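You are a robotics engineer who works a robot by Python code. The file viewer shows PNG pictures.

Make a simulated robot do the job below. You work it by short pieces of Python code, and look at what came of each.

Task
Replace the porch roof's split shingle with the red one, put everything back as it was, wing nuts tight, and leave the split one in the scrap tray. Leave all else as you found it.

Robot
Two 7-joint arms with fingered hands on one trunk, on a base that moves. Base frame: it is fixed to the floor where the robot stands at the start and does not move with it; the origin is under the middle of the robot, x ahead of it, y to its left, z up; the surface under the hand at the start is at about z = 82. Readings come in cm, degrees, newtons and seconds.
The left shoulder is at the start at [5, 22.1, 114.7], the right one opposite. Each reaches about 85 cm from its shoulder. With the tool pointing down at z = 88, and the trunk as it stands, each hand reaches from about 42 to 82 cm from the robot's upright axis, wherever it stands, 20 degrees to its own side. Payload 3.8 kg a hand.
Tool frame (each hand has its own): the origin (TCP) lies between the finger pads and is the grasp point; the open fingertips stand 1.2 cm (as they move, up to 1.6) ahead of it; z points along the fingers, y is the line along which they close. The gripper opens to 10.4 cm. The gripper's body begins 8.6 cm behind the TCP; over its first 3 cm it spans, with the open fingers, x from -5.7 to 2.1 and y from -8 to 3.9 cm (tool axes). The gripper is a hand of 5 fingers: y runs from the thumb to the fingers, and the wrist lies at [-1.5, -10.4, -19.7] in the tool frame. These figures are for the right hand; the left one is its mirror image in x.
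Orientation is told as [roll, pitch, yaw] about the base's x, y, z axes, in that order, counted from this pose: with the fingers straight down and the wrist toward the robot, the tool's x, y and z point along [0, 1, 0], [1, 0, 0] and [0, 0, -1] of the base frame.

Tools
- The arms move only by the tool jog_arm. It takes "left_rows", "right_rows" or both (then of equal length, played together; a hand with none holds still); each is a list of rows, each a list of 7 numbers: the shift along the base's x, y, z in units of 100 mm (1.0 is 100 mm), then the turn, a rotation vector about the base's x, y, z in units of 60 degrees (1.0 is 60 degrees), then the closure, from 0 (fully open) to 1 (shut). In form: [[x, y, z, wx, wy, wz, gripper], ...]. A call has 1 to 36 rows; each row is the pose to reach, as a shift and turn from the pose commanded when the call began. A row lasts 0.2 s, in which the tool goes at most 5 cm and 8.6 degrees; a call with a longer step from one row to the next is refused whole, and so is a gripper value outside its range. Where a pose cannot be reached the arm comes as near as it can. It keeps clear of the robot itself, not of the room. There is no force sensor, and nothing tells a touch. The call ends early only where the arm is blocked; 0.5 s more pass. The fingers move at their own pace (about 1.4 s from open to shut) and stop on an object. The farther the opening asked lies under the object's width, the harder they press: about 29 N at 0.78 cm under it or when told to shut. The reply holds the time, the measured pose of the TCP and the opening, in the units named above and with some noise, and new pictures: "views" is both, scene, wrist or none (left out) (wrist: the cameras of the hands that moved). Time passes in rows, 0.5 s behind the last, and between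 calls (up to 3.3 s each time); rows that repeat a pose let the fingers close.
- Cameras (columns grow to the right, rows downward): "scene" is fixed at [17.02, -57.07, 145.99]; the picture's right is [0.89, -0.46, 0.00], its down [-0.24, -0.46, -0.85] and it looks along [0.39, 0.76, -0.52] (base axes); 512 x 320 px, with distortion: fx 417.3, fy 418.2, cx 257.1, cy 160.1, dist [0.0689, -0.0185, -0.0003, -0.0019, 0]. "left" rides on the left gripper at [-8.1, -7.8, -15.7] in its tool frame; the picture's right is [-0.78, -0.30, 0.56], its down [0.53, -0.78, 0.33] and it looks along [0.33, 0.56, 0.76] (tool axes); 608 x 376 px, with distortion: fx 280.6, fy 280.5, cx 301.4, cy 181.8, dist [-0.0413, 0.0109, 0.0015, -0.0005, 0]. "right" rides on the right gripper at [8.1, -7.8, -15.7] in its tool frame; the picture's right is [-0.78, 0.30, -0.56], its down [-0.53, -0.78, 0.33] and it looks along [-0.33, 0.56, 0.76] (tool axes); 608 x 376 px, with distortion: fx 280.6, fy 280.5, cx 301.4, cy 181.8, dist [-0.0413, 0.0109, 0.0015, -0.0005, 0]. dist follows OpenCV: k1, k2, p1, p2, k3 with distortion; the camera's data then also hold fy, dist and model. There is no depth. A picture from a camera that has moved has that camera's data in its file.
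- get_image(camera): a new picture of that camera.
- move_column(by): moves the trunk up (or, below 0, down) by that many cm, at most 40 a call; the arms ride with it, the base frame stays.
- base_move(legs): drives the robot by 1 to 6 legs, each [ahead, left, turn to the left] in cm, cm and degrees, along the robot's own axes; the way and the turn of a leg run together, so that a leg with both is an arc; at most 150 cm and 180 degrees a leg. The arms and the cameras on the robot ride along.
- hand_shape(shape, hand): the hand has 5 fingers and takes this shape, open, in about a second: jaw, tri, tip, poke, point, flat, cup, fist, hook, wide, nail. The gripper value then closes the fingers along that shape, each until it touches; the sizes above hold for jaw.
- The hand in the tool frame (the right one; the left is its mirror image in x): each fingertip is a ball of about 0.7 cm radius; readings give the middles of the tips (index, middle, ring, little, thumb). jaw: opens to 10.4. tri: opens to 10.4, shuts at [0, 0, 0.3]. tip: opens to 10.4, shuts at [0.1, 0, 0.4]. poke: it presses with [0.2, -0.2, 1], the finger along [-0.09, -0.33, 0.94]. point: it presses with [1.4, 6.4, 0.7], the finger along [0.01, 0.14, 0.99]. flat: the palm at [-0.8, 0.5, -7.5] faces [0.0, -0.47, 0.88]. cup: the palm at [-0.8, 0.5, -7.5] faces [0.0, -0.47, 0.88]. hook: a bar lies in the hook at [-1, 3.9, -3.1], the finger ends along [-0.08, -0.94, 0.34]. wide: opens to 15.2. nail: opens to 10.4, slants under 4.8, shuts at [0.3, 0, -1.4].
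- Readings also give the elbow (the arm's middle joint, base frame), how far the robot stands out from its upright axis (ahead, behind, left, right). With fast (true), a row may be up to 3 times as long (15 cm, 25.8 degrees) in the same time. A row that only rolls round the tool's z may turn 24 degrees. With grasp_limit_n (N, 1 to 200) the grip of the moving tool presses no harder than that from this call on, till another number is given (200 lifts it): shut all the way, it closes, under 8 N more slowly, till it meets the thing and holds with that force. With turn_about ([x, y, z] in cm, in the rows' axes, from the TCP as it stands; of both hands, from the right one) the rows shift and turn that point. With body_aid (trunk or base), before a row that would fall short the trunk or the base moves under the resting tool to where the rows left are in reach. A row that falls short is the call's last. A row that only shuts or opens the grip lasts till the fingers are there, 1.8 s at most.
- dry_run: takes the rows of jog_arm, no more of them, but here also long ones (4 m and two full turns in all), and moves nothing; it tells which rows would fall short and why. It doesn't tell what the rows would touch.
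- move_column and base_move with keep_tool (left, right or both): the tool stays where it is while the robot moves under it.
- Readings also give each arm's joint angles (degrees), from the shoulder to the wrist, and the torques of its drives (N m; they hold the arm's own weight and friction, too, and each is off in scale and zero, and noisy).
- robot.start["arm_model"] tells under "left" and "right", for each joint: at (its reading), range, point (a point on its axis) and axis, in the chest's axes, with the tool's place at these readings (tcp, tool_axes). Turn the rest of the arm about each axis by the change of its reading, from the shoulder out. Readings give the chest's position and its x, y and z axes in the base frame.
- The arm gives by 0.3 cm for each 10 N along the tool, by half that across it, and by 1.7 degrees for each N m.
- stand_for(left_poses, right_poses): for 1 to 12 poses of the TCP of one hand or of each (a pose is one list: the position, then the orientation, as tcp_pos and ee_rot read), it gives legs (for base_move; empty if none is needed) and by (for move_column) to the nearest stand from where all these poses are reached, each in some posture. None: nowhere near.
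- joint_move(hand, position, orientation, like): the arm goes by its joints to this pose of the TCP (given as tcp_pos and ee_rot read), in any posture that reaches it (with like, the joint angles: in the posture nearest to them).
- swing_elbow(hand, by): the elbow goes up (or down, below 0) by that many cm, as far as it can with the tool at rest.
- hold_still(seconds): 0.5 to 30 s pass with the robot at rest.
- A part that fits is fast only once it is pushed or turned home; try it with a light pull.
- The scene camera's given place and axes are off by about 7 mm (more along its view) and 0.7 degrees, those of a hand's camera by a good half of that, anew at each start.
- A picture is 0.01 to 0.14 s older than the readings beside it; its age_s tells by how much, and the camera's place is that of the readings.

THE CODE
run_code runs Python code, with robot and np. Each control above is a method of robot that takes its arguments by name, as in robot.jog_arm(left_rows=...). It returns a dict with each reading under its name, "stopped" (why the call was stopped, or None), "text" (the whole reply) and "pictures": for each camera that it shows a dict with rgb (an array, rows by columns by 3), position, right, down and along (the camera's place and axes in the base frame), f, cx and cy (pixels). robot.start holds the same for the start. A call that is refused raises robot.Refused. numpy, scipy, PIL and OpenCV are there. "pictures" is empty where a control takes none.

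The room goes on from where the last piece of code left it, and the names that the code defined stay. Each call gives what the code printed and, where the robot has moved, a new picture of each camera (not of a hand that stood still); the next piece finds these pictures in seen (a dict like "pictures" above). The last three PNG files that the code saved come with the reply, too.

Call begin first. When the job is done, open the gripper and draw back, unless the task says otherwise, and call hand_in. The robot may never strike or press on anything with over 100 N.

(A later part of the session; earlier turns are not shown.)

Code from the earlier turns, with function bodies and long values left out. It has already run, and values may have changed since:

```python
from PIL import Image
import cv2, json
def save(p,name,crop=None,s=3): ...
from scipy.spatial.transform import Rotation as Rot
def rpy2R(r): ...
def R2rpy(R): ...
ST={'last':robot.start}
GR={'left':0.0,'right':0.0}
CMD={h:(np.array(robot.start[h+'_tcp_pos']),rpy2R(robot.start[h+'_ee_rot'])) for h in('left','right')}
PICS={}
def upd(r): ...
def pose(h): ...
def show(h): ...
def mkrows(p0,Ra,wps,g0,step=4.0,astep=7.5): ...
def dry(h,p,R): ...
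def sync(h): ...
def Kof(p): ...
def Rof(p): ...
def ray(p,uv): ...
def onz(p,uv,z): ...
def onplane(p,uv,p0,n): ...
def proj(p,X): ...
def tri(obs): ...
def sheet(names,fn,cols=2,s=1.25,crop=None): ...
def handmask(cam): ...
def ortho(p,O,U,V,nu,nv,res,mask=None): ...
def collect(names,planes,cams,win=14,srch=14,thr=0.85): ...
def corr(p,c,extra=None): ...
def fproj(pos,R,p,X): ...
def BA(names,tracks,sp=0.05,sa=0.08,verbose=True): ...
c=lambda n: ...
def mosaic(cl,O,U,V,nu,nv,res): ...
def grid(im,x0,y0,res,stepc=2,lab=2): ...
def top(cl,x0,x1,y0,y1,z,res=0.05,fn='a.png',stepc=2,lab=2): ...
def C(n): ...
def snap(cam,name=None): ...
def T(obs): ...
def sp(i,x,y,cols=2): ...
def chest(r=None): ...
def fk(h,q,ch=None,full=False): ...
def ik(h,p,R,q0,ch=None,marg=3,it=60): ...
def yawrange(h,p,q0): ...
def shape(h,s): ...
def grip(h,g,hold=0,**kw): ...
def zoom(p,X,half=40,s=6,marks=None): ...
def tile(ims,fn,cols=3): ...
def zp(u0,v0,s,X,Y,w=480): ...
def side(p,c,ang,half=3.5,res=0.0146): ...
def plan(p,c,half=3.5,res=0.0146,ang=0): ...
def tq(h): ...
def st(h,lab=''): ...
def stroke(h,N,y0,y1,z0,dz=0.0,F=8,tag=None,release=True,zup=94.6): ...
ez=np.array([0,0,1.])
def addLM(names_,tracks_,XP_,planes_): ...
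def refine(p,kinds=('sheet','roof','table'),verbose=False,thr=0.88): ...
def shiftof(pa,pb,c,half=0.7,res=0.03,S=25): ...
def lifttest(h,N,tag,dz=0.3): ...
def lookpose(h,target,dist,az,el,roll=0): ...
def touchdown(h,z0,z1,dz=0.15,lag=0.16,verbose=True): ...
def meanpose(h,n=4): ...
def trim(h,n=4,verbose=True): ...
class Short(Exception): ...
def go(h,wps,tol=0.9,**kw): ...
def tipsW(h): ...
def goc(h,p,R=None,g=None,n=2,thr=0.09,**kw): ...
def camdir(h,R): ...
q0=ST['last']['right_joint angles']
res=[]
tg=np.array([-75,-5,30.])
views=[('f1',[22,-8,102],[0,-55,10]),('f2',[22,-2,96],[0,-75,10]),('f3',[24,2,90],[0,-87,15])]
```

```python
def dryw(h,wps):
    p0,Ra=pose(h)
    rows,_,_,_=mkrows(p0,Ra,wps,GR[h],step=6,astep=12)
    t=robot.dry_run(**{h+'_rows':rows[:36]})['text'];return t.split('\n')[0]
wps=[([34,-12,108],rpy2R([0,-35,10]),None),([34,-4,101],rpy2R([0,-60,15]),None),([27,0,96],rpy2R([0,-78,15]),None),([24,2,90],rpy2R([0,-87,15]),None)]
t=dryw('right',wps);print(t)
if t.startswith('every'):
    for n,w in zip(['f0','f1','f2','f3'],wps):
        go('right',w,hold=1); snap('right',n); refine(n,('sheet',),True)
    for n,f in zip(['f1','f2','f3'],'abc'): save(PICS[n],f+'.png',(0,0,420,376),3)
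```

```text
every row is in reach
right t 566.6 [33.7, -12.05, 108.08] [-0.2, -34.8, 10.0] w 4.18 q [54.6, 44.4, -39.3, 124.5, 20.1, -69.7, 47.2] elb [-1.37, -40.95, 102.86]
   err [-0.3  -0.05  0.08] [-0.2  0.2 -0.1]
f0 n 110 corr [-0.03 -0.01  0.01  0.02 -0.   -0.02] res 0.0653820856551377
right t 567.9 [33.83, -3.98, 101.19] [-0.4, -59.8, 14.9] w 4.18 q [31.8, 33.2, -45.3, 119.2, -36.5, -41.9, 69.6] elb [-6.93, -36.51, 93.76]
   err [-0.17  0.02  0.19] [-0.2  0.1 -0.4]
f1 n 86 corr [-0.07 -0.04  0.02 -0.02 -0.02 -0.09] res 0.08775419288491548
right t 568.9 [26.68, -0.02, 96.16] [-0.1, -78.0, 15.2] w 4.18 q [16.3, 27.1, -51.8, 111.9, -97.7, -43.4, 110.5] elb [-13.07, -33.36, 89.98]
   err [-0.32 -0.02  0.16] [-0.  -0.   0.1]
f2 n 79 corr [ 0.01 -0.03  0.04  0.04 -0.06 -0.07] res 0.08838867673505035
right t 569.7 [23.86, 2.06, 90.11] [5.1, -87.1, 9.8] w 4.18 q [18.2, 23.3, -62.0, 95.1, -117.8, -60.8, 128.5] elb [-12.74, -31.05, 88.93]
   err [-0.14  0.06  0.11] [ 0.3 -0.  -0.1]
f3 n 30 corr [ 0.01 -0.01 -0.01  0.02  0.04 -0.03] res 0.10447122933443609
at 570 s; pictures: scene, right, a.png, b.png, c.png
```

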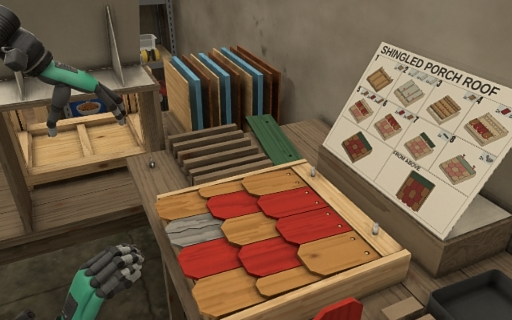

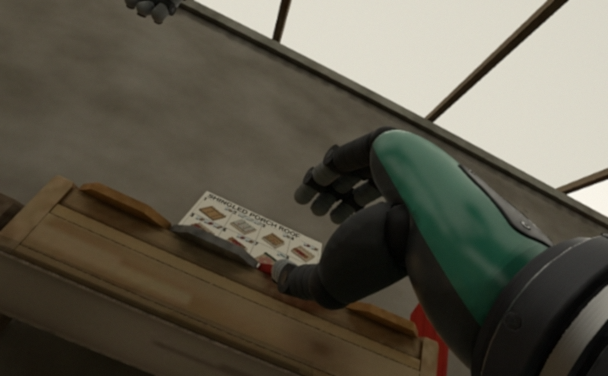

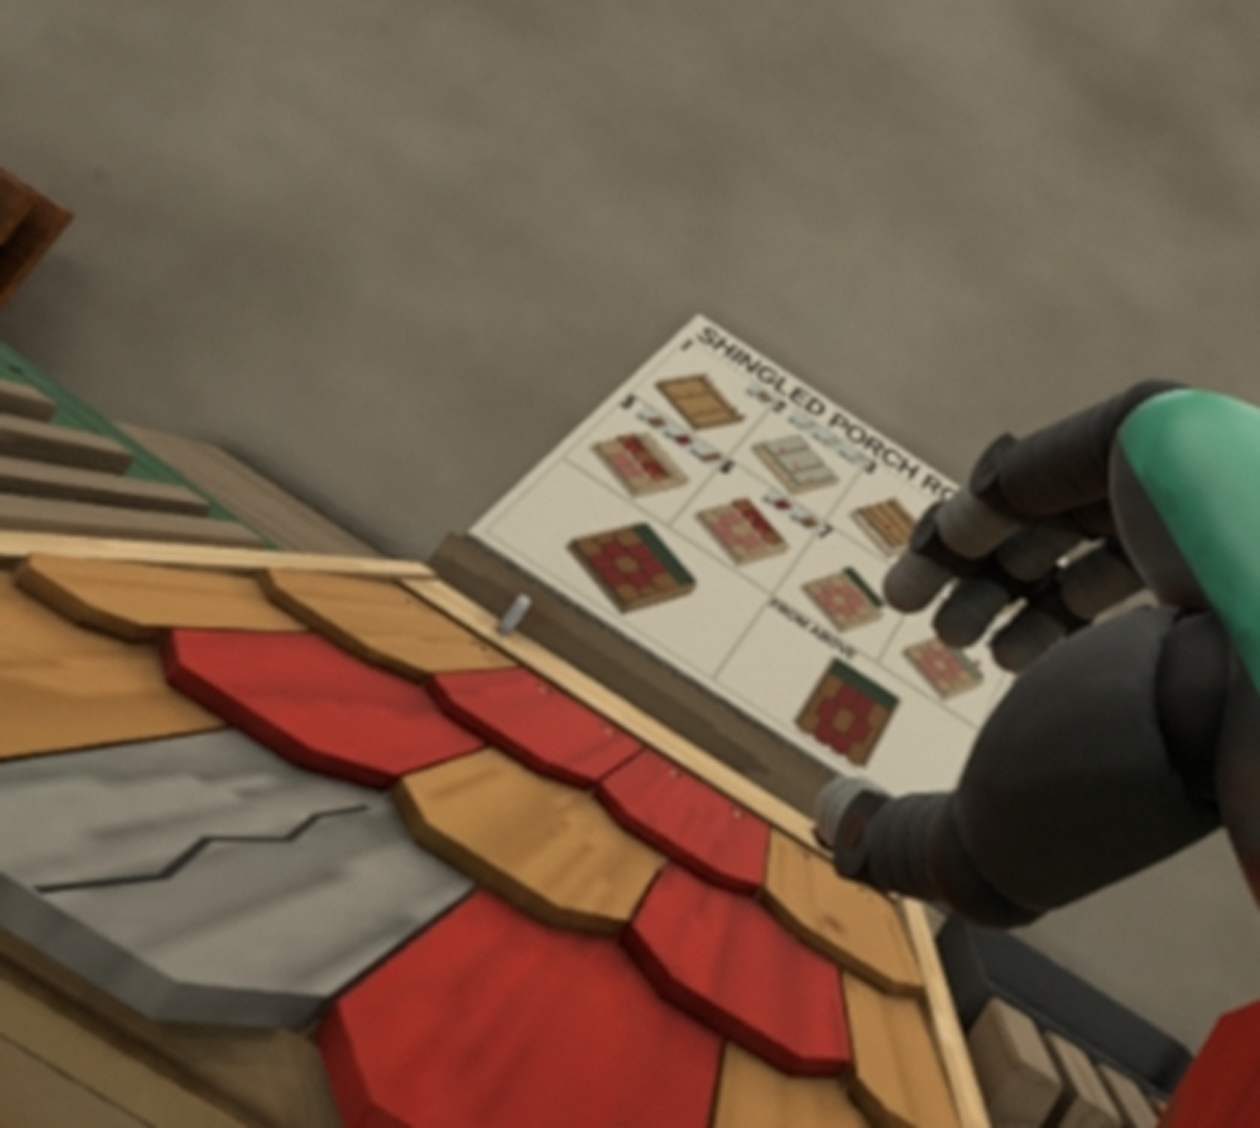

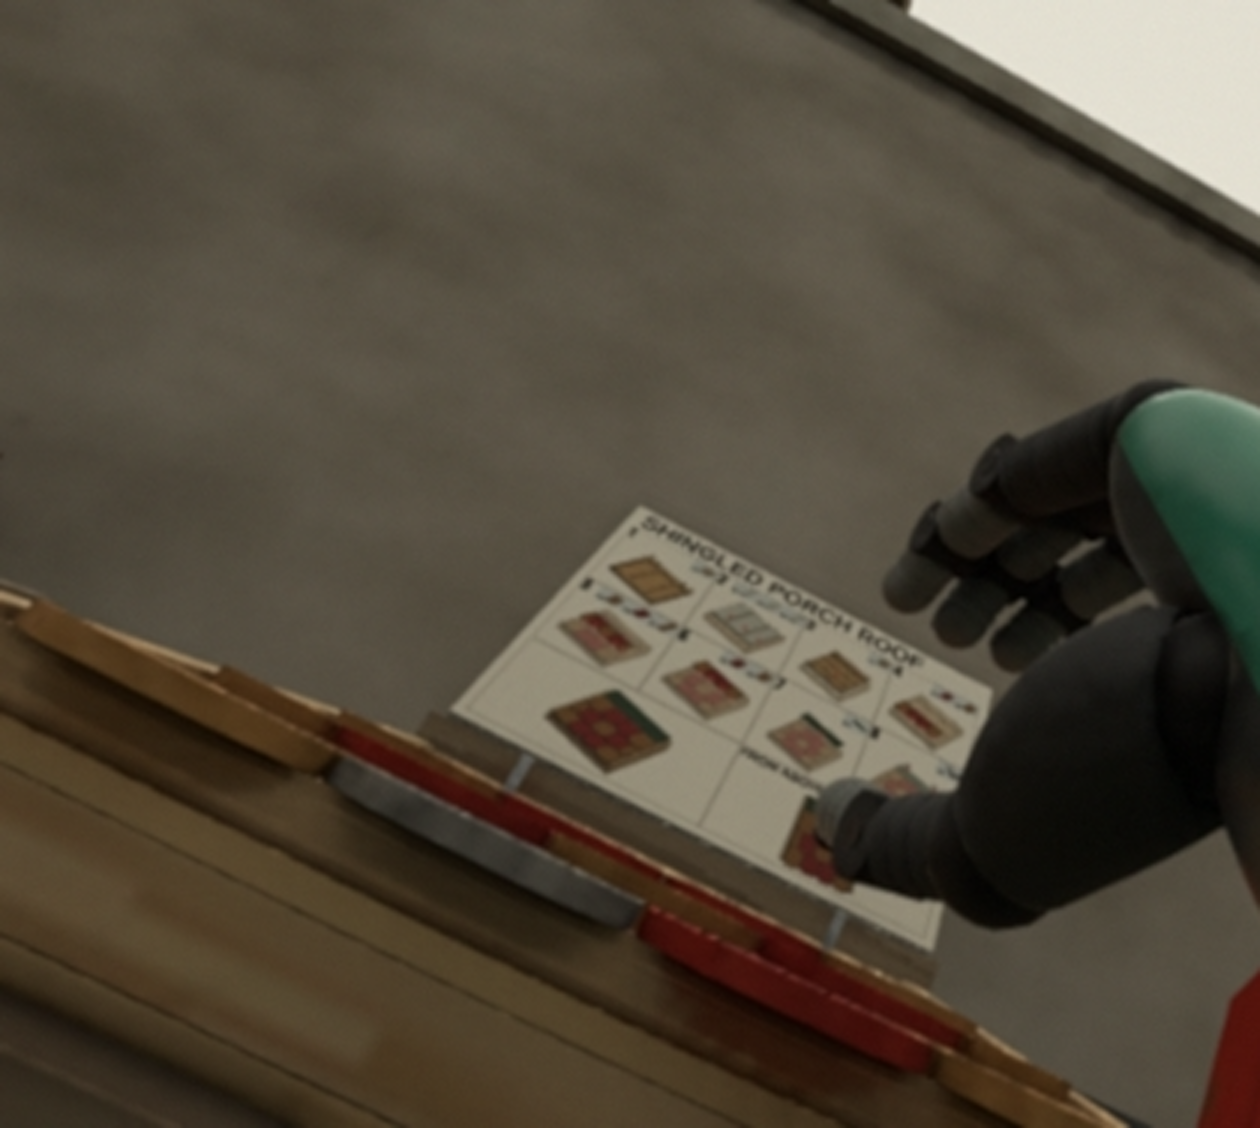

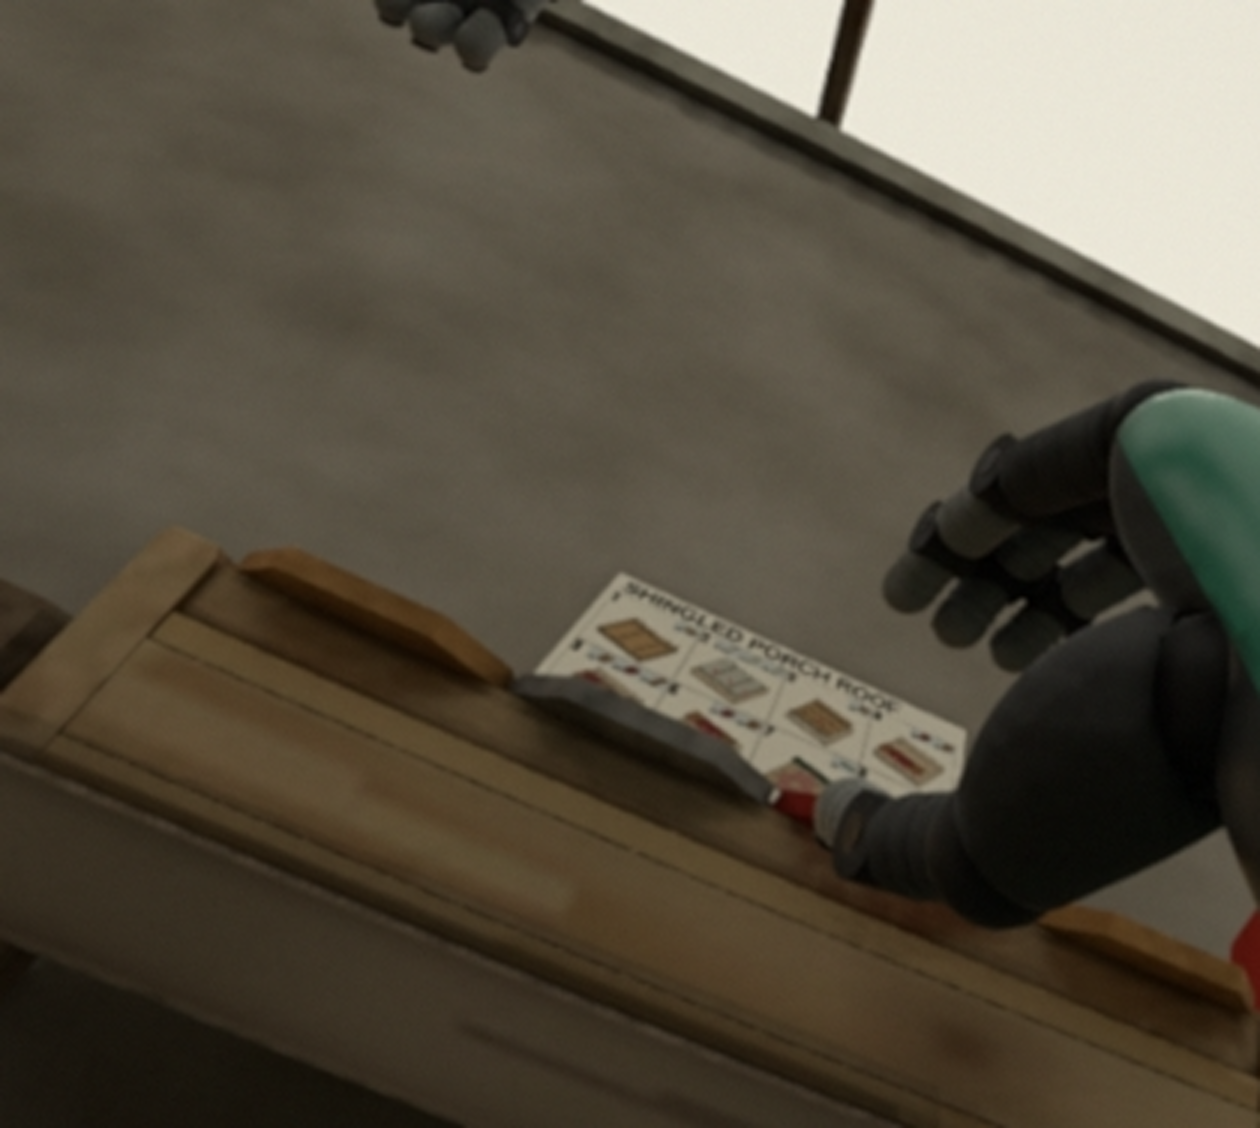

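```python
YAW=-2.3
eu=np.array([np.cos(np.radians(YAW)),np.sin(np.radians(YAW)),0]);ev=np.array([-eu[1],eu[0],0])
B2T=np.array([31.75,7.1,0])   # tail middle of the split shingle (plan)
def W(u,v,z): return B2T+eu*u+ev*v+ez*z
def front(p,u,v0=-8,v1=16,z0=82,z1=91,res=0.02):
    p=C(p) if isinstance(p,str) else p
    nu,nv=int((v1-v0)/res),int((z1-z0)/res)
    im,_=ortho(p,W(u,v1,z1),-ev,-ez,nu,nv,res);im=np.clip(im*1.5,0,255).astype(np.uint8);ov=im.copy()
    for v in range(int(np.ceil(v0)),int(v1)+1):
        a=int(round((v1-v)/res));cv2.line(ov,(a,0),(a,nv),(255,255,255),1);cv2.putText(im,str(v),(a-8,12),0,0.45,(0,255,255),1)
    for z in range(int(np.ceil(z0)),int(z1)+1):
        a=int(round((z1-z)/res));cv2.line(ov,(0,a),(nu,a),(255,255,255),1);cv2.putText(im,str(z),(2,a+4),0,0.45,(0,255,255),1)
    return cv2.addWeighted(ov,0.25,im,0.75,0)
Image.fromarray(np.vstack([front(n,0,z0=85) for n in['f1','f2','f3']])).save('a.png')
Image.fromarray(np.vstack([front(n,2.0) for n in['f1','f2','f3']])).save('b.png')
```

```text
at 570 s; pictures: a.png, b.png
```

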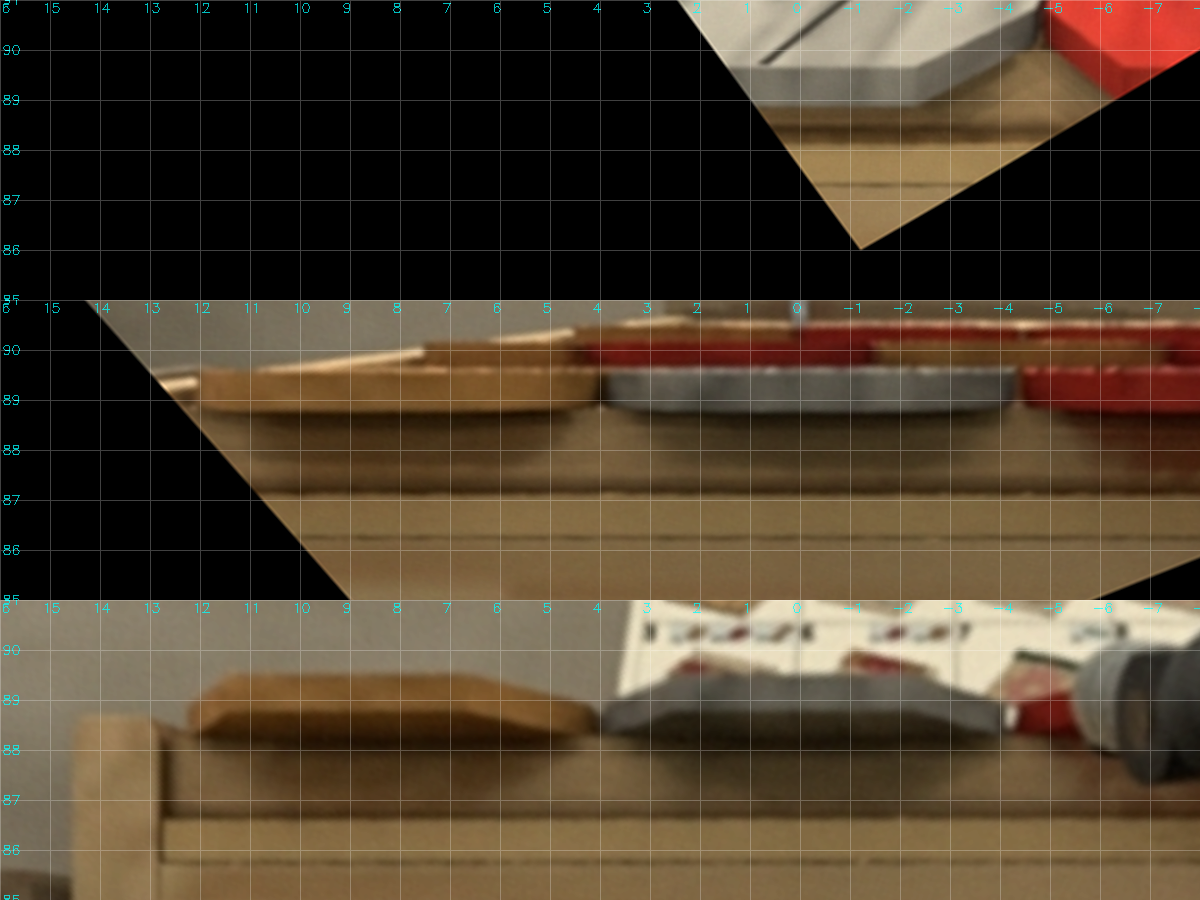

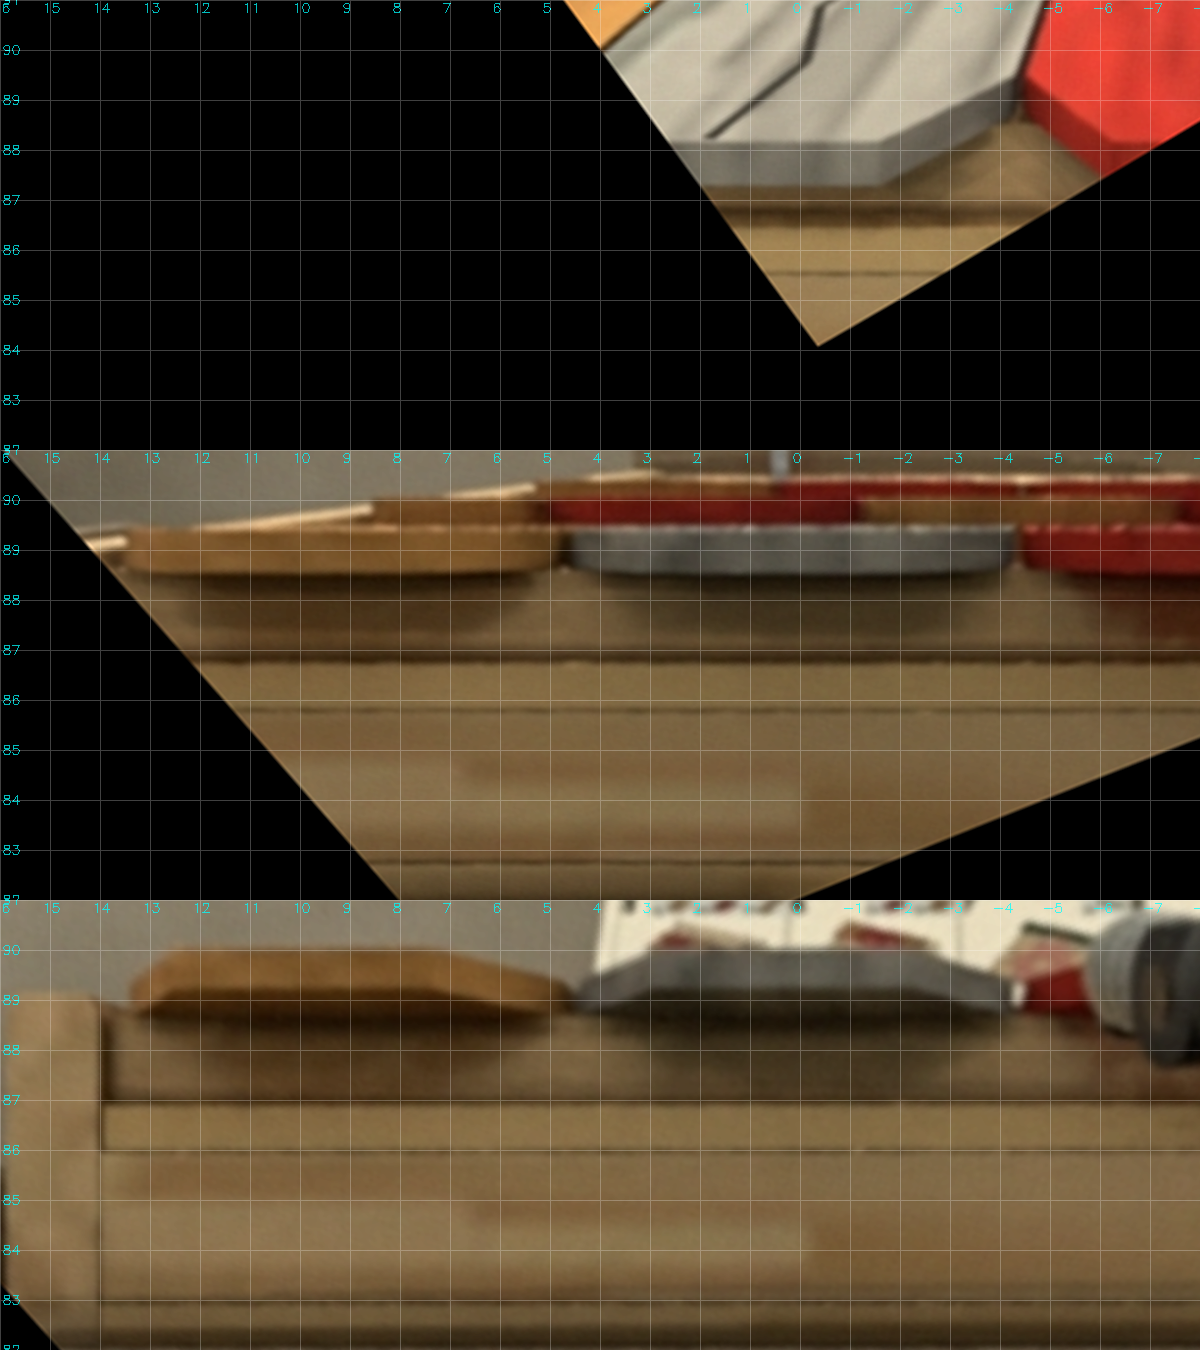

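```python
def findpt(cl,X0,half=0.7,zs=np.arange(-0.8,0.81,0.05),res=0.04):
    """height at which the patches around X0 agree best"""
    best=[]
    for dz in zs:
        n=int(2*half/res);ims=[]
        for p in cl:
            im,m=ortho(p,np.array(X0)+[half,half,dz],[0,-1,0],[-1,0,0],n,n,res,handmask(p['cam']))
            if m.min()>0: f=im.astype(float)[...,1];ims.append((f-f.mean())/f.std())
        best.append((np.var(ims,0).mean(),dz,len(ims)))
    b=min(best);return round(X0[2]+b[1],2),round(b[0],2),b[2]
cl=[C(n) for n in['d1','d2','d3','d4','c8','c9']]
for X in([65.9,8.1,88.6],[65.75,3.6,88.6],[65.55,-0.85,88.6],[66.1,12.55,88.6]): print('peg top',findpt(cl,X,0.4))
print('ridge',findpt(cl,[69.4,3.6,88.8],1.0),findpt(cl,[68.4,-1.6,88.8],0.7),'stud foot',findpt(cl,[70.1,-10.8,88.8],0.4))
shape('left','fist')
q0=ST['last']['left_joint angles']
for az in(95,115,135):
  for el in(18,28):
    for roll in(0,-25):
        p,R=lookpose('left',[41,7,91],28,az,el,roll);q,e=ik('left',p,R,q0)
        box=np.array([[x,y,z] for x in(-2.8,5.8) for y in(-5.2,4.1) for z in(-12.9,-1.2)])@R.T+p
        pts=fk('left',q,None,True)[2]
        print(az,el,roll,p.round(),R2rpy(R).round(),q.round(),round(e,2),'low',box[:,2].min().round(1),'wrist',pts[5].round(),'elbow',pts[3].round())
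```

```text
peg top (np.float64(88.55), np.float64(0.03), 6)
peg top (np.float64(88.55), np.float64(0.02), 6)
peg top (np.float64(88.5), np.float64(0.03), 6)
peg top (np.float64(88.55), np.float64(0.06), 6)
ridge (np.float64(88.8), np.float64(0.02), 5) (np.float64(88.7), np.float64(0.03), 6) stud foot (np.float64(88.95), np.float64(0.04), 2)
95 18 0 [48. 19. 91.] [-40. -38. -45.] [ 73.  29. -64.  30. 153. -69. -72.] 6.27 low 85.6 wrist [37. 38. 98.] elbow [  5.  34. 106.]
95 18 -25 [46. 20. 88.] [-58. -21. -28.] [ 71.  28. -67.  25. 154. -71. -50.] 5.59 low 82.3 wrist [36. 39. 95.] elbow [  5.  34. 105.]
95 28 0 [48. 19. 93.] [-32. -31. -49.] [ 79.  27. -68.  25. 146. -74. -67.] 5.91 low 88.5 wrist [ 39.  37. 103.] elbow [  7.  33. 109.]
95 28 -25 [46. 20. 90.] [-49. -15. -31.] [ 81.  18. -71.   5. 146. -78. -51.] 4.22 low 85.5 wrist [ 38.  39. 100.] elbow [  8.  29. 109.]
115 18 0 [43. 21. 91.] [-40. -38. -25.] [ 63.  37. -55.  43. 153. -55. -70.] 0.0 low 85.6 wrist [34. 40. 96.] elbow [  2.  38. 104.]
115 18 -25 [41. 20. 88.] [-58. -21.  -8.] [ 57.  43. -58.  55. 155. -44. -46.] 0.02 low 82.3 wrist [31. 40. 93.] elbow [ -1.  40. 103.]
115 28 0 [43. 20. 93.] [-32. -31. -29.] [ 70.  43. -66.  52. 147. -49. -58.] 0.0 low 88.5 wrist [ 34.  39. 101.] elbow [  2.  40. 107.]
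115 28 -25 [41. 21. 90.] [-49. -15. -11.] [ 67.  50. -70.  64. 146. -38. -32.] 0.0 low 85.5 wrist [31. 39. 99.] elbow [ -1.  43. 106.]
135 18 0 [39. 21. 91.] [-40. -38.  -5.] [ 68.  63. -85.  87.  46.  18.  59.] 0.0 low 85.6 wrist [23. 36. 96.] elbow [ -5.  47. 109.]
135 18 -25 [36. 20. 88.] [-58. -21.  12.] [ 45.  61. -62.  92.  44.   7.  75.] 0.0 low 82.3 wrist [20. 34. 93.] elbow [ -8.  47. 104.]
135 28 0 [39. 20. 93.] [-32. -31.  -9.] [ 105.   60. -125.   92.   67.   14.   53.] 0.0 low 88.5 wrist [ 24.  35. 101.] elbow [ -3.  46. 117.]
135 28 -25 [36. 20. 90.] [-49. -15.   9.] [ 67.  67. -82.  98.  48.  -4.  80.] 0.01 low 85.5 wrist [21. 33. 99.] elbow [ -7.  48. 110.]
at 571 s; pictures: scene, left
```

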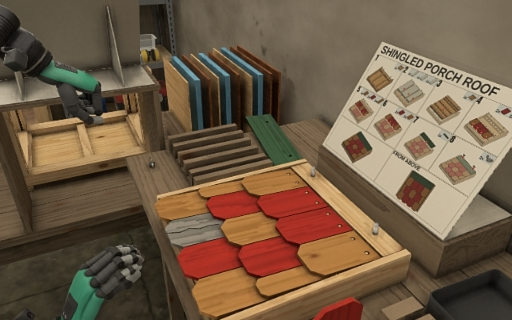

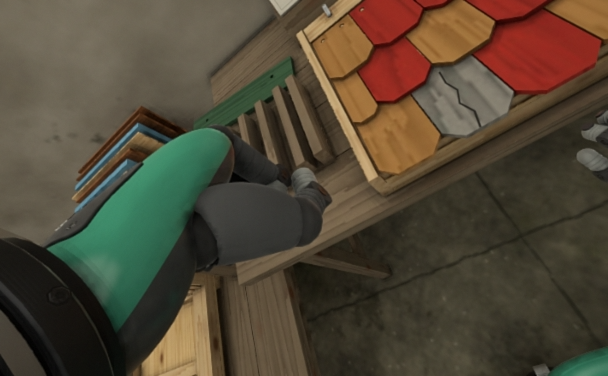

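```python
pO,RO=lookpose('left',[40,7,92],29,128,32,0);print(pO,R2rpy(RO))
wps=[(pO+[0,0,8],RO,None),(pO,RO,None)];t=dryw('left',wps);print(t)
if t.startswith('every'): go('left',wps,hold=1); snap('left','o0'); refine('o0',('sheet','roof'),True)
def Rsh(th,psi=0.0):
    """hand for a tail pinch: shingle's tail raised by th degrees; hand turned psi about the shingle's normal"""
    return Rot.from_euler('z',YAW,degrees=True).as_matrix()@Rot.from_euler('y',th,degrees=True).as_matrix()@Rot.from_euler('z',psi,degrees=True).as_matrix()@rpy2R([0,-90,0])
q=ST['last']['right_joint angles']
for psi in(0,8,15):
    print(psi)
    for P,th in((W(-5,0,89.5),4.4),(W(0.7,0,89.15),4.4),(W(3.5,0,96.5),36),(W(-1,0,99),30),(W(-16,0,92),5)):
        qq,e=ik('right',P,Rsh(th,psi),q);print('  ',P.round(),qq.round(),round(e,1),fk('right',qq,None,True)[2][3].round())
```

```text
[38.96888259 21.1772607  95.2524462 ] [-29.61257607 -27.27350651 -17.51132245]
every row is in reach
left t 573.8 [38.72, 21.15, 95.4] [-29.5, -27.5, -17.3] w 0.0 q [69.5, 63.0, -71.9, 87.3, 132.3, -22.3, -30.9] elb [-4.71, 46.89, 109.75]
   err [-0.25 -0.03  0.15] [ 0.  -0.2  0.3]
o0 n 150 corr [0.05 0.02 0.06 0.02 0.05 0.07] res 0.06409847985332817
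0
   [27.  7. 90.] [  19.    1.  -59.   76. -118.  -70.  115.] 0.0 [-12. -20.  88.]
   [32.  7. 89.] [  27.   -3.  -57.   64. -117.  -68.  121.] 0.0 [ -8. -18.  90.]
   [35.  7. 96.] [ 21. -12. -40.  95. -69. -47.  59.] 0.0 [-11. -14.  90.]
   [31.  7. 99.] [ 14. -10. -44. 103. -78. -48.  62.] 0.0 [-14. -15.  88.]
   [16.  8. 92.] [   6.    6.  -65.   95. -122.  -72.  103.] 0.0 [-19. -23.  87.]
8
   [27.  7. 90.] [  21.    6.  -61.   80. -117.  -65.  120.] 0.0 [-11. -23.  88.]
   [32.  7. 89.] [  28.    3.  -59.   69. -116.  -63.  127.] 0.0 [ -8. -21.  90.]
   [35.  7. 96.] [ 22.  -5. -40.  99. -59. -44.  61.] 0.0 [-10. -17.  89.]
   [31.  7. 99.] [ 15.  -4. -44. 107. -69. -43.  63.] 0.0 [-13. -18.  88.]
   [16.  8. 92.] [   8.   12.  -66.   99. -121.  -67.  109.] 0.0 [-18. -26.  87.]
15
   [27.  7. 90.] [  22.   11.  -62.   83. -117.  -61.  127.] 0.0 [-11. -25.  89.]
   [32.  7. 89.] [  29.    7.  -61.   72. -117.  -60.  133.] 0.0 [ -7. -23.  90.]
   [35.  7. 96.] [ 24.   1. -42. 101. -51. -41.  65.] 0.0 [ -9. -21.  89.]
   [31.  7. 99.] [ 17.   1. -44. 109. -62. -39.  67.] 0.0 [-12. -21.  88.]
   [16.  8. 92.] [   9.   17.  -67.  102. -120.  -63.  114.] 0.0 [-17. -28.  88.]
at 574 s; pictures: scene, left
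```

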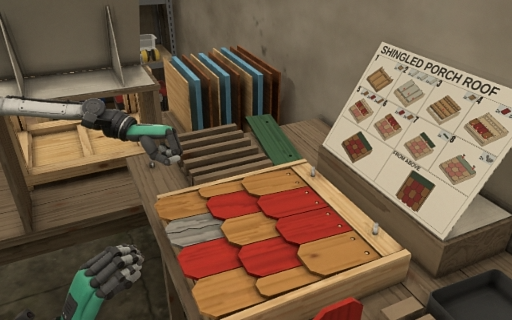

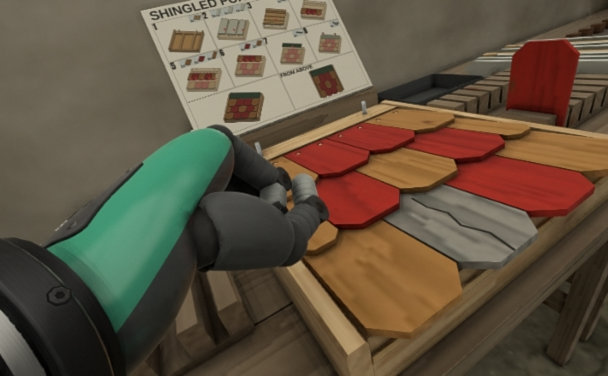

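```python
shape('right','tri'); grip('right',0.78)
go('right',(W(-4,0,89.7),Rsh(4.4,5),None),step=2,quiet=True)
goc('right',W(-2,0,89.55),Rsh(4.4,5)); st('right'); snap('right','p0'); snap('left','o1')
print(tipsW('right').round(2))
def UV(X): X=np.atleast_2d(X)-B2T; return np.c_[X@eu,X@ev,X[:,2]].round(2)
print(UV(tipsW('right')[[0,1,4]]))
tile([zoom(refine('o1'),W(1,0,89),70,4,list(tipsW('right')[[0,1,4]])+[W(0.1,0,89.6),W(0.1,0,88.8)]),zoom(refine('p0',('sheet',)),W(0,0,89),70,4,list(tipsW('right')[[0,1,4]])+[W(0.1,0,89.6),W(0.1,0,88.8)])],'a.png',2)
```

```text
[29.75, 7.3, 89.5] [2.3, -85.4, 0.4] w 2.41 tq [9.35, -4.72, 1.91, 6.81, -0.64, -0.46, -0.06] tips [[0.87, 1.9, 0.39], [-0.84, 1.95, 0.42], [0.06, -1.96, 0.24]]
[[30.25  8.19 91.37]
 [30.36  6.48 91.41]
 [24.36  4.57 89.18]
 [23.67  3.33 89.19]
 [29.83  7.37 87.53]]
[[-1.54  1.03 91.37]
 [-1.36 -0.67 91.41]
 [-1.93  0.19 87.53]]
at 580 s; pictures: scene, right, a.png
```

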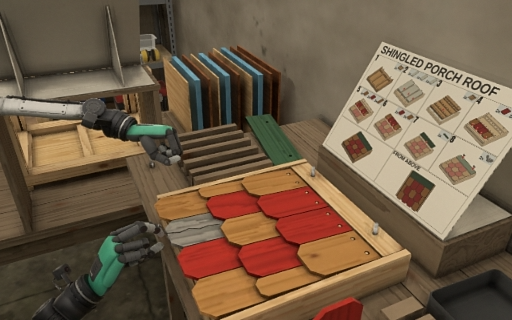

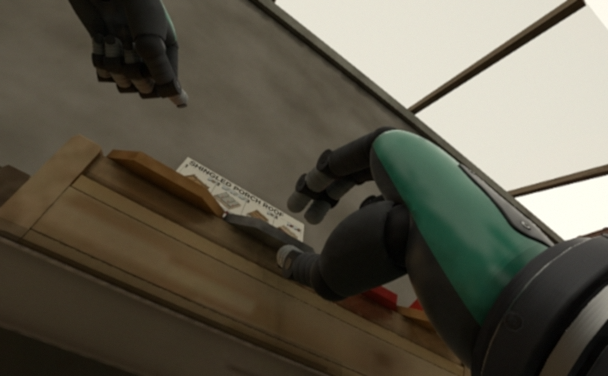

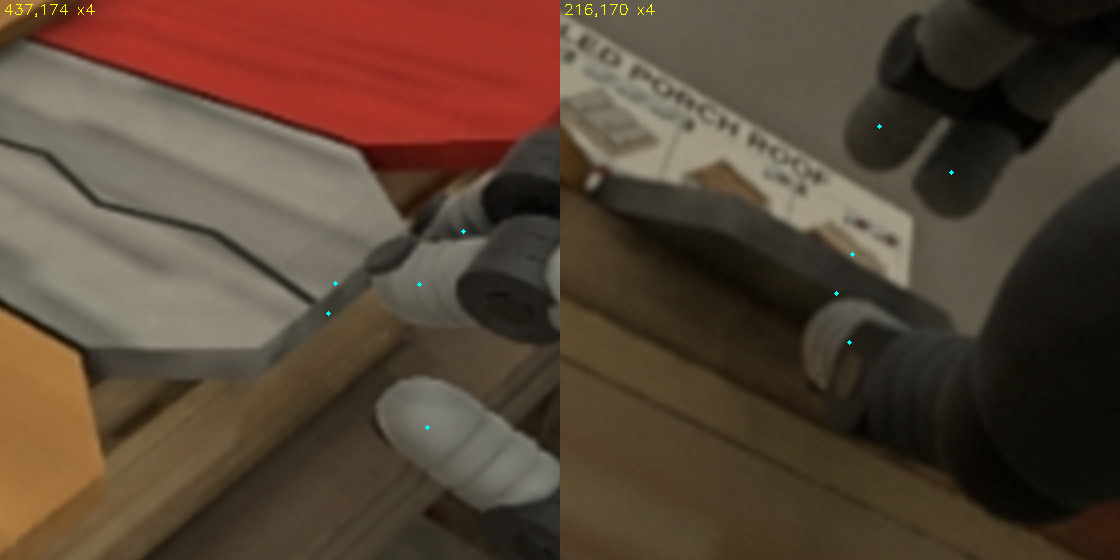

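```python
go('right',(W(0.3,-0.1,89.45),None,None),step=0.8,quiet=True); st('right')
grip('right',0.83)
go('right',(W(0.85,-0.1,89.4),None,None),step=0.3,quiet=True); st('right'); print(UV(tipsW('right')[[0,1,4]])); snap('left','o2')
grip('right',1.0,hold=2,grasp_limit_n=20); st('right','shut'); print(UV(tipsW('right')[[0,1,4]])); snap('left','o3'); snap('right','p1')
def obs(n,c=None,half=110,s=3):
    return zoom(C(n),W(7,0,90.5) if c is None else c,half,s)
tile([obs('o2'),obs('o3')],'a.png',2)
```

```text
[32.06, 7.07, 89.33] [2.3, -85.4, 0.4] w 2.41 tq [8.7, -4.49, 2.55, 6.09, -0.56, -0.48, -0.03] tips [[0.87, 1.9, 0.39], [-0.84, 1.95, 0.42], [0.06, -1.96, 0.24]]
 [32.45, 7.0, 89.22] [7.5, -85.6, -4.7] w 1.9 tq [10.47, -5.57, 3.61, 5.64, -0.43, -0.46, -0.04] tips [[0.86, 1.56, 0.38], [-0.95, 1.64, 0.36], [-0.16, -1.71, 0.26]]
[[ 1.12  0.81 90.76]
 [ 1.27 -0.99 90.82]
 [ 0.84 -0.2  87.49]]
shut [32.46, 7.03, 89.21] [7.7, -85.6, -4.8] w 0.27 tq [11.16, -4.52, 3.52, 6.5, -0.56, -0.74, -0.06] tips [[0.76, 0.74, 0.4], [-0.9, 0.73, 0.35], [-0.02, -1.0, 0.32]]
[[ 1.100e+00  7.500e-01  8.993e+01]
 [ 1.200e+00 -9.100e-01  8.990e+01]
 [ 9.600e-01 -3.000e-02  8.819e+01]]
at 585 s; pictures: scene, right, a.png
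```

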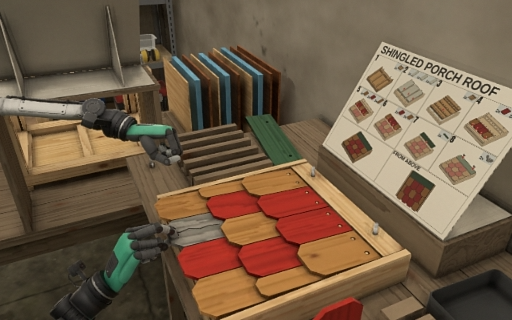

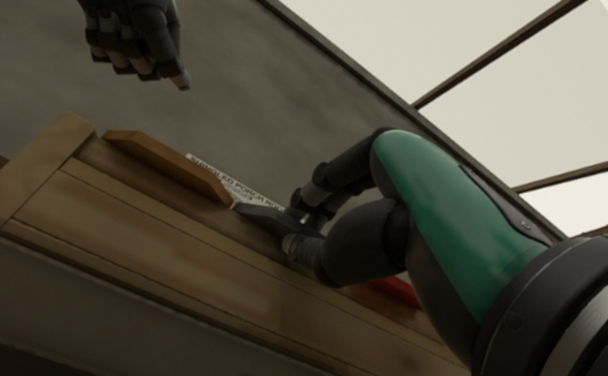

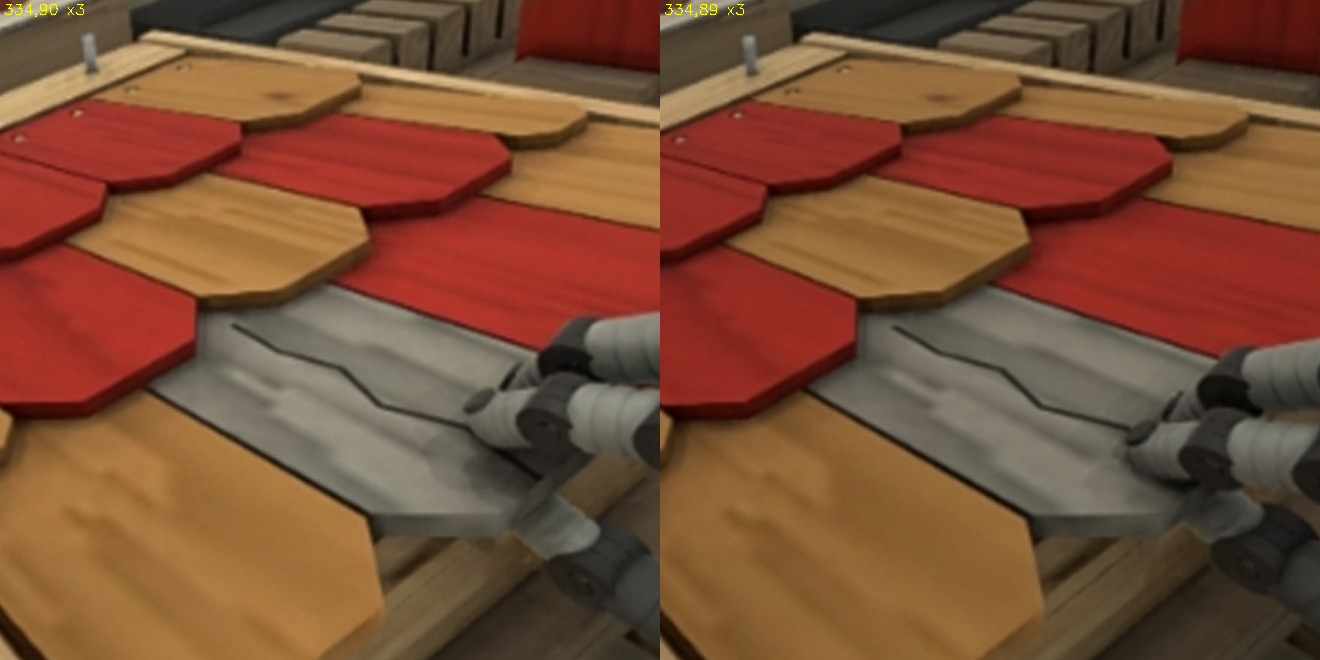

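```python
PG=CMD['right'][0].copy(); RG=CMD['right'][1].copy()
go('right',(PG+[0,0,0.5],None,None),step=0.2,quiet=True); st('right'); 
go('right',(PG+[0,0,1.1],None,None),step=0.2,quiet=True); st('right'); snap('left','o4'); snap('right','p2')
tile([obs('o3'),obs('o4')],'a.png',2)
```

```text
[32.4, 7.01, 89.71] [7.4, -85.6, -4.7] w 0.27 tq [10.68, -4.62, 3.34, 7.05, -0.72, -0.64, -0.12] tips [[0.76, 0.74, 0.4], [-0.9, 0.73, 0.35], [-0.02, -1.0, 0.32]]
 [32.5, 6.97, 90.4] [8.0, -85.5, -5.2] w 0.27 tq [9.27, -4.92, 2.61, 6.33, -0.82, -0.67, -0.01] tips [[0.97, 0.77, 0.44], [-0.9, 0.73, 0.35], [-0.02, -1.0, 0.32]]
at 588 s; pictures: scene, right, a.png
```

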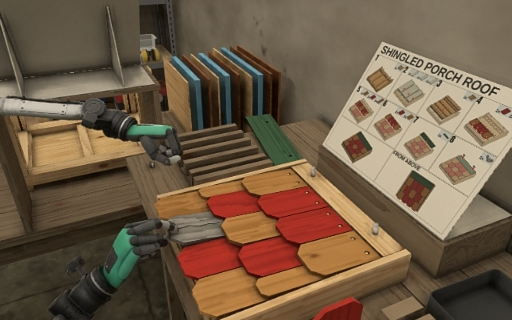

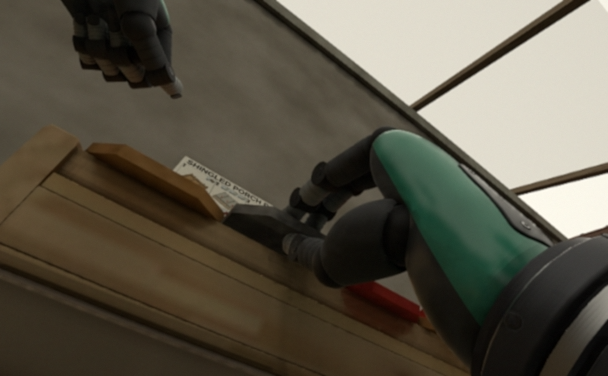

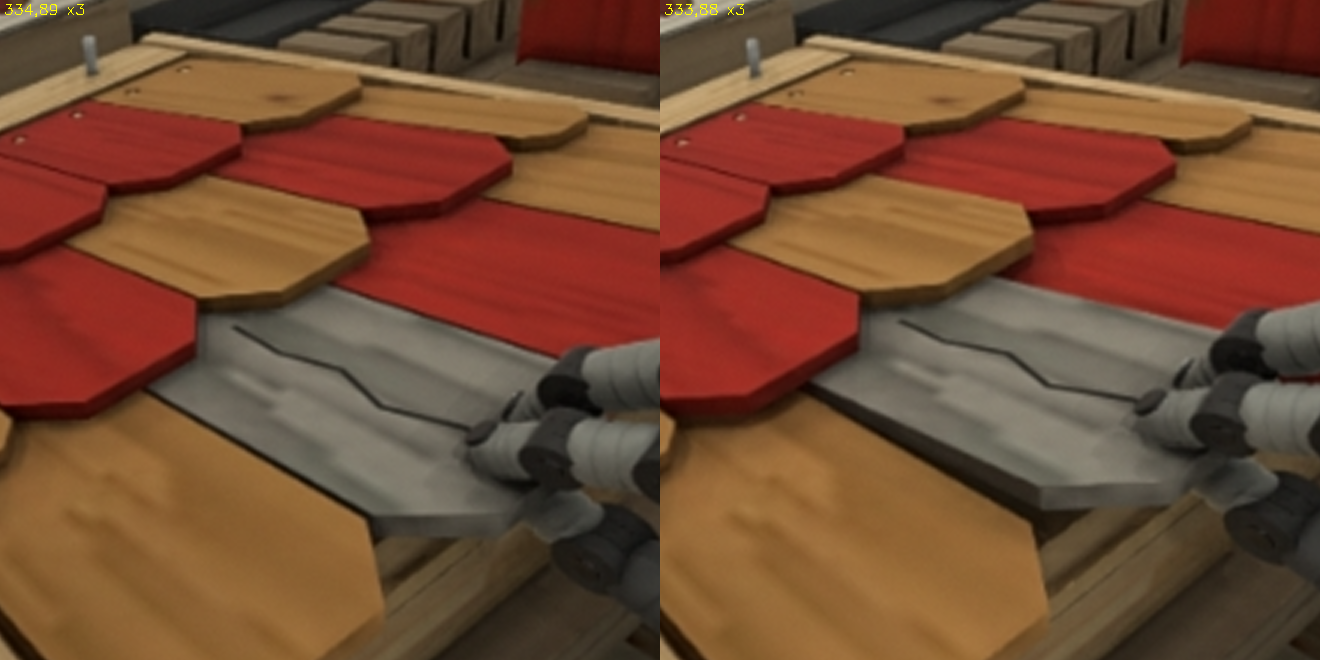

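```python
H0=W(15.1,0,87.66)
def tiltpose(th,lag=4.5,back=0.0):
    Rr=Rot.from_rotvec(ev*np.radians(th-4.4)).as_matrix()
    d=Rot.from_rotvec(ev*np.radians(th)).as_matrix()@eu
    return H0+Rr@(PG-H0)-d*back,Rot.from_rotvec(ev*np.radians(th-4.4-lag)).as_matrix()@RG
print(UV(tiltpose(9)[0]),UV(CMD['right'][0]))
go('right',[tiltpose(t)+(None,) for t in(11,13,15,17,19)],quiet=True); st('right'); snap('left','o5'); snap('right','p3')
go('right',[tiltpose(t)+(None,) for t in(21,23,25,27,29)],quiet=True); st('right'); snap('left','o6'); snap('right','p4')
tile([obs('o5'),obs('o6')],'a.png',2)
tile([np.clip(zoom(C(n),W(12,0,88.5),80,4)*1.6,0,255).astype(np.uint8) for n in('p3','p4')],'b.png',2)
```

```text
[[ 1.04 -0.1  90.54]] [[ 0.85 -0.1  90.5 ]]
 [33.29, 6.93, 92.82] [5.7, -75.7, -3.1] w 0.27 tq [9.84, -5.42, 2.1, 6.96, -0.73, -0.28, -0.06] tips [[0.97, 0.77, 0.44], [-0.9, 0.73, 0.35], [-0.02, -1.0, 0.32]]
 [34.32, 6.94, 95.12] [4.8, -65.9, -2.3] w 0.21 tq [9.39, -5.07, 1.72, 6.95, -0.91, 0.07, -0.04] tips [[0.97, 0.77, 0.44], [-0.9, 0.73, 0.35], [-0.02, -1.0, 0.32]]
at 591 s; pictures: scene, right, a.png, b.png
```

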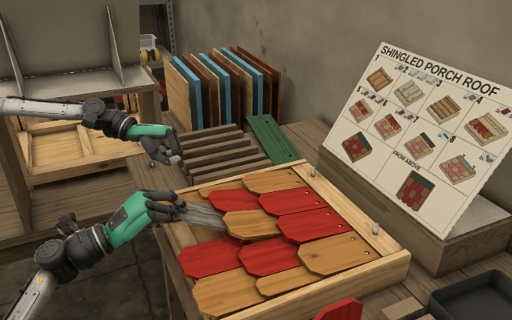

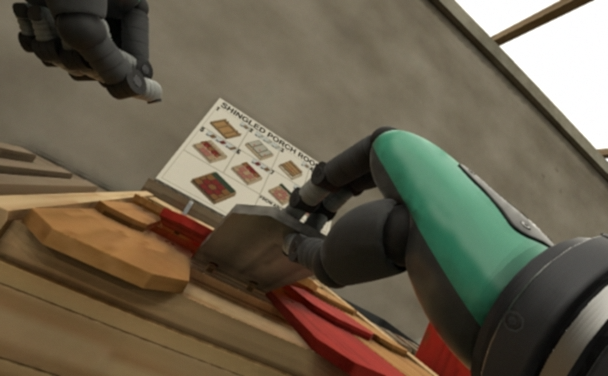

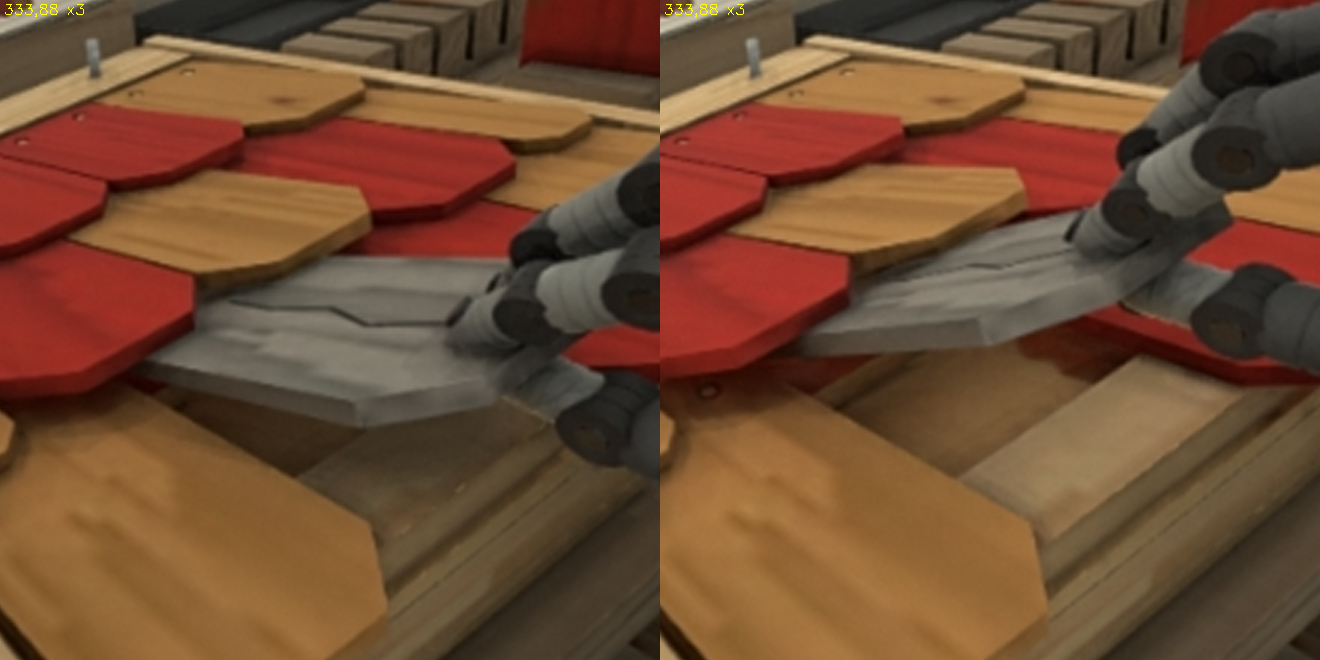

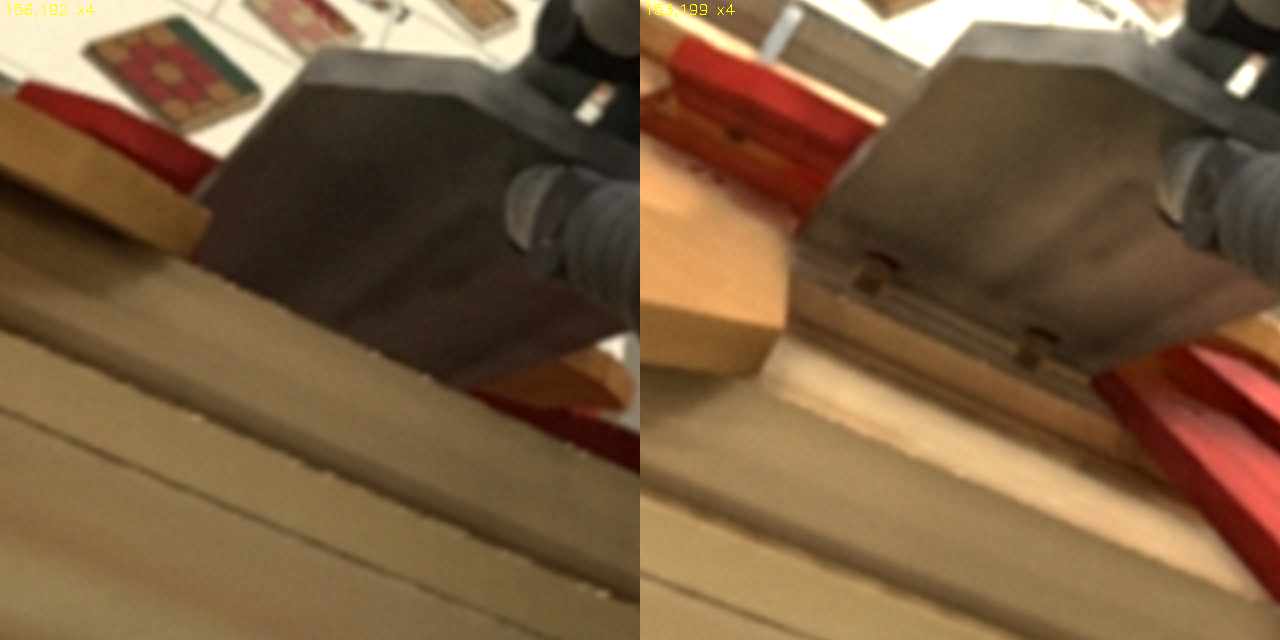

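```python
go('right',[tiltpose(t)+(None,) for t in(31,33,35,36)],quiet=True); st('right'); snap('left','o7'); snap('right','p5')
go('right',[tiltpose(36,4.5,b)+(None,) for b in(0.25,0.5,0.75,1.0)],quiet=True); st('right'); print(UV(pose('right')[0]),UV(CMD['right'][0])); snap('left','o8'); snap('right','p6')
tile([obs('o7'),obs('o8')],'a.png',2)
def br(im,k=1.5): return np.clip(im*k,0,255).astype(np.uint8)
tile([br(zoom(C(n),W(13,0,88.5),55,6)) for n in('p5','p6')],'b.png',2)
```

```text
[35.58, 6.81, 96.41] [4.8, -58.6, -2.3] w 0.21 tq [10.6, -5.04, 2.59, 6.38, -0.89, 0.38, -0.03] tips [[0.91, 0.63, 0.42], [-0.9, 0.73, 0.35], [-0.08, -1.01, 0.29]]
 [34.67, 6.99, 97.11] [4.8, -58.4, -2.2] w 0.21 tq [9.58, -5.04, 3.1, 6.84, -0.9, 0.4, -0.02] tips [[0.91, 0.63, 0.42], [-0.9, 0.73, 0.35], [-0.08, -1.01, 0.29]]
[[2.920e+00 1.000e-02 9.711e+01]] [[ 3.07 -0.1  97.2 ]]
at 593 s; pictures: scene, right, a.png, b.png
```

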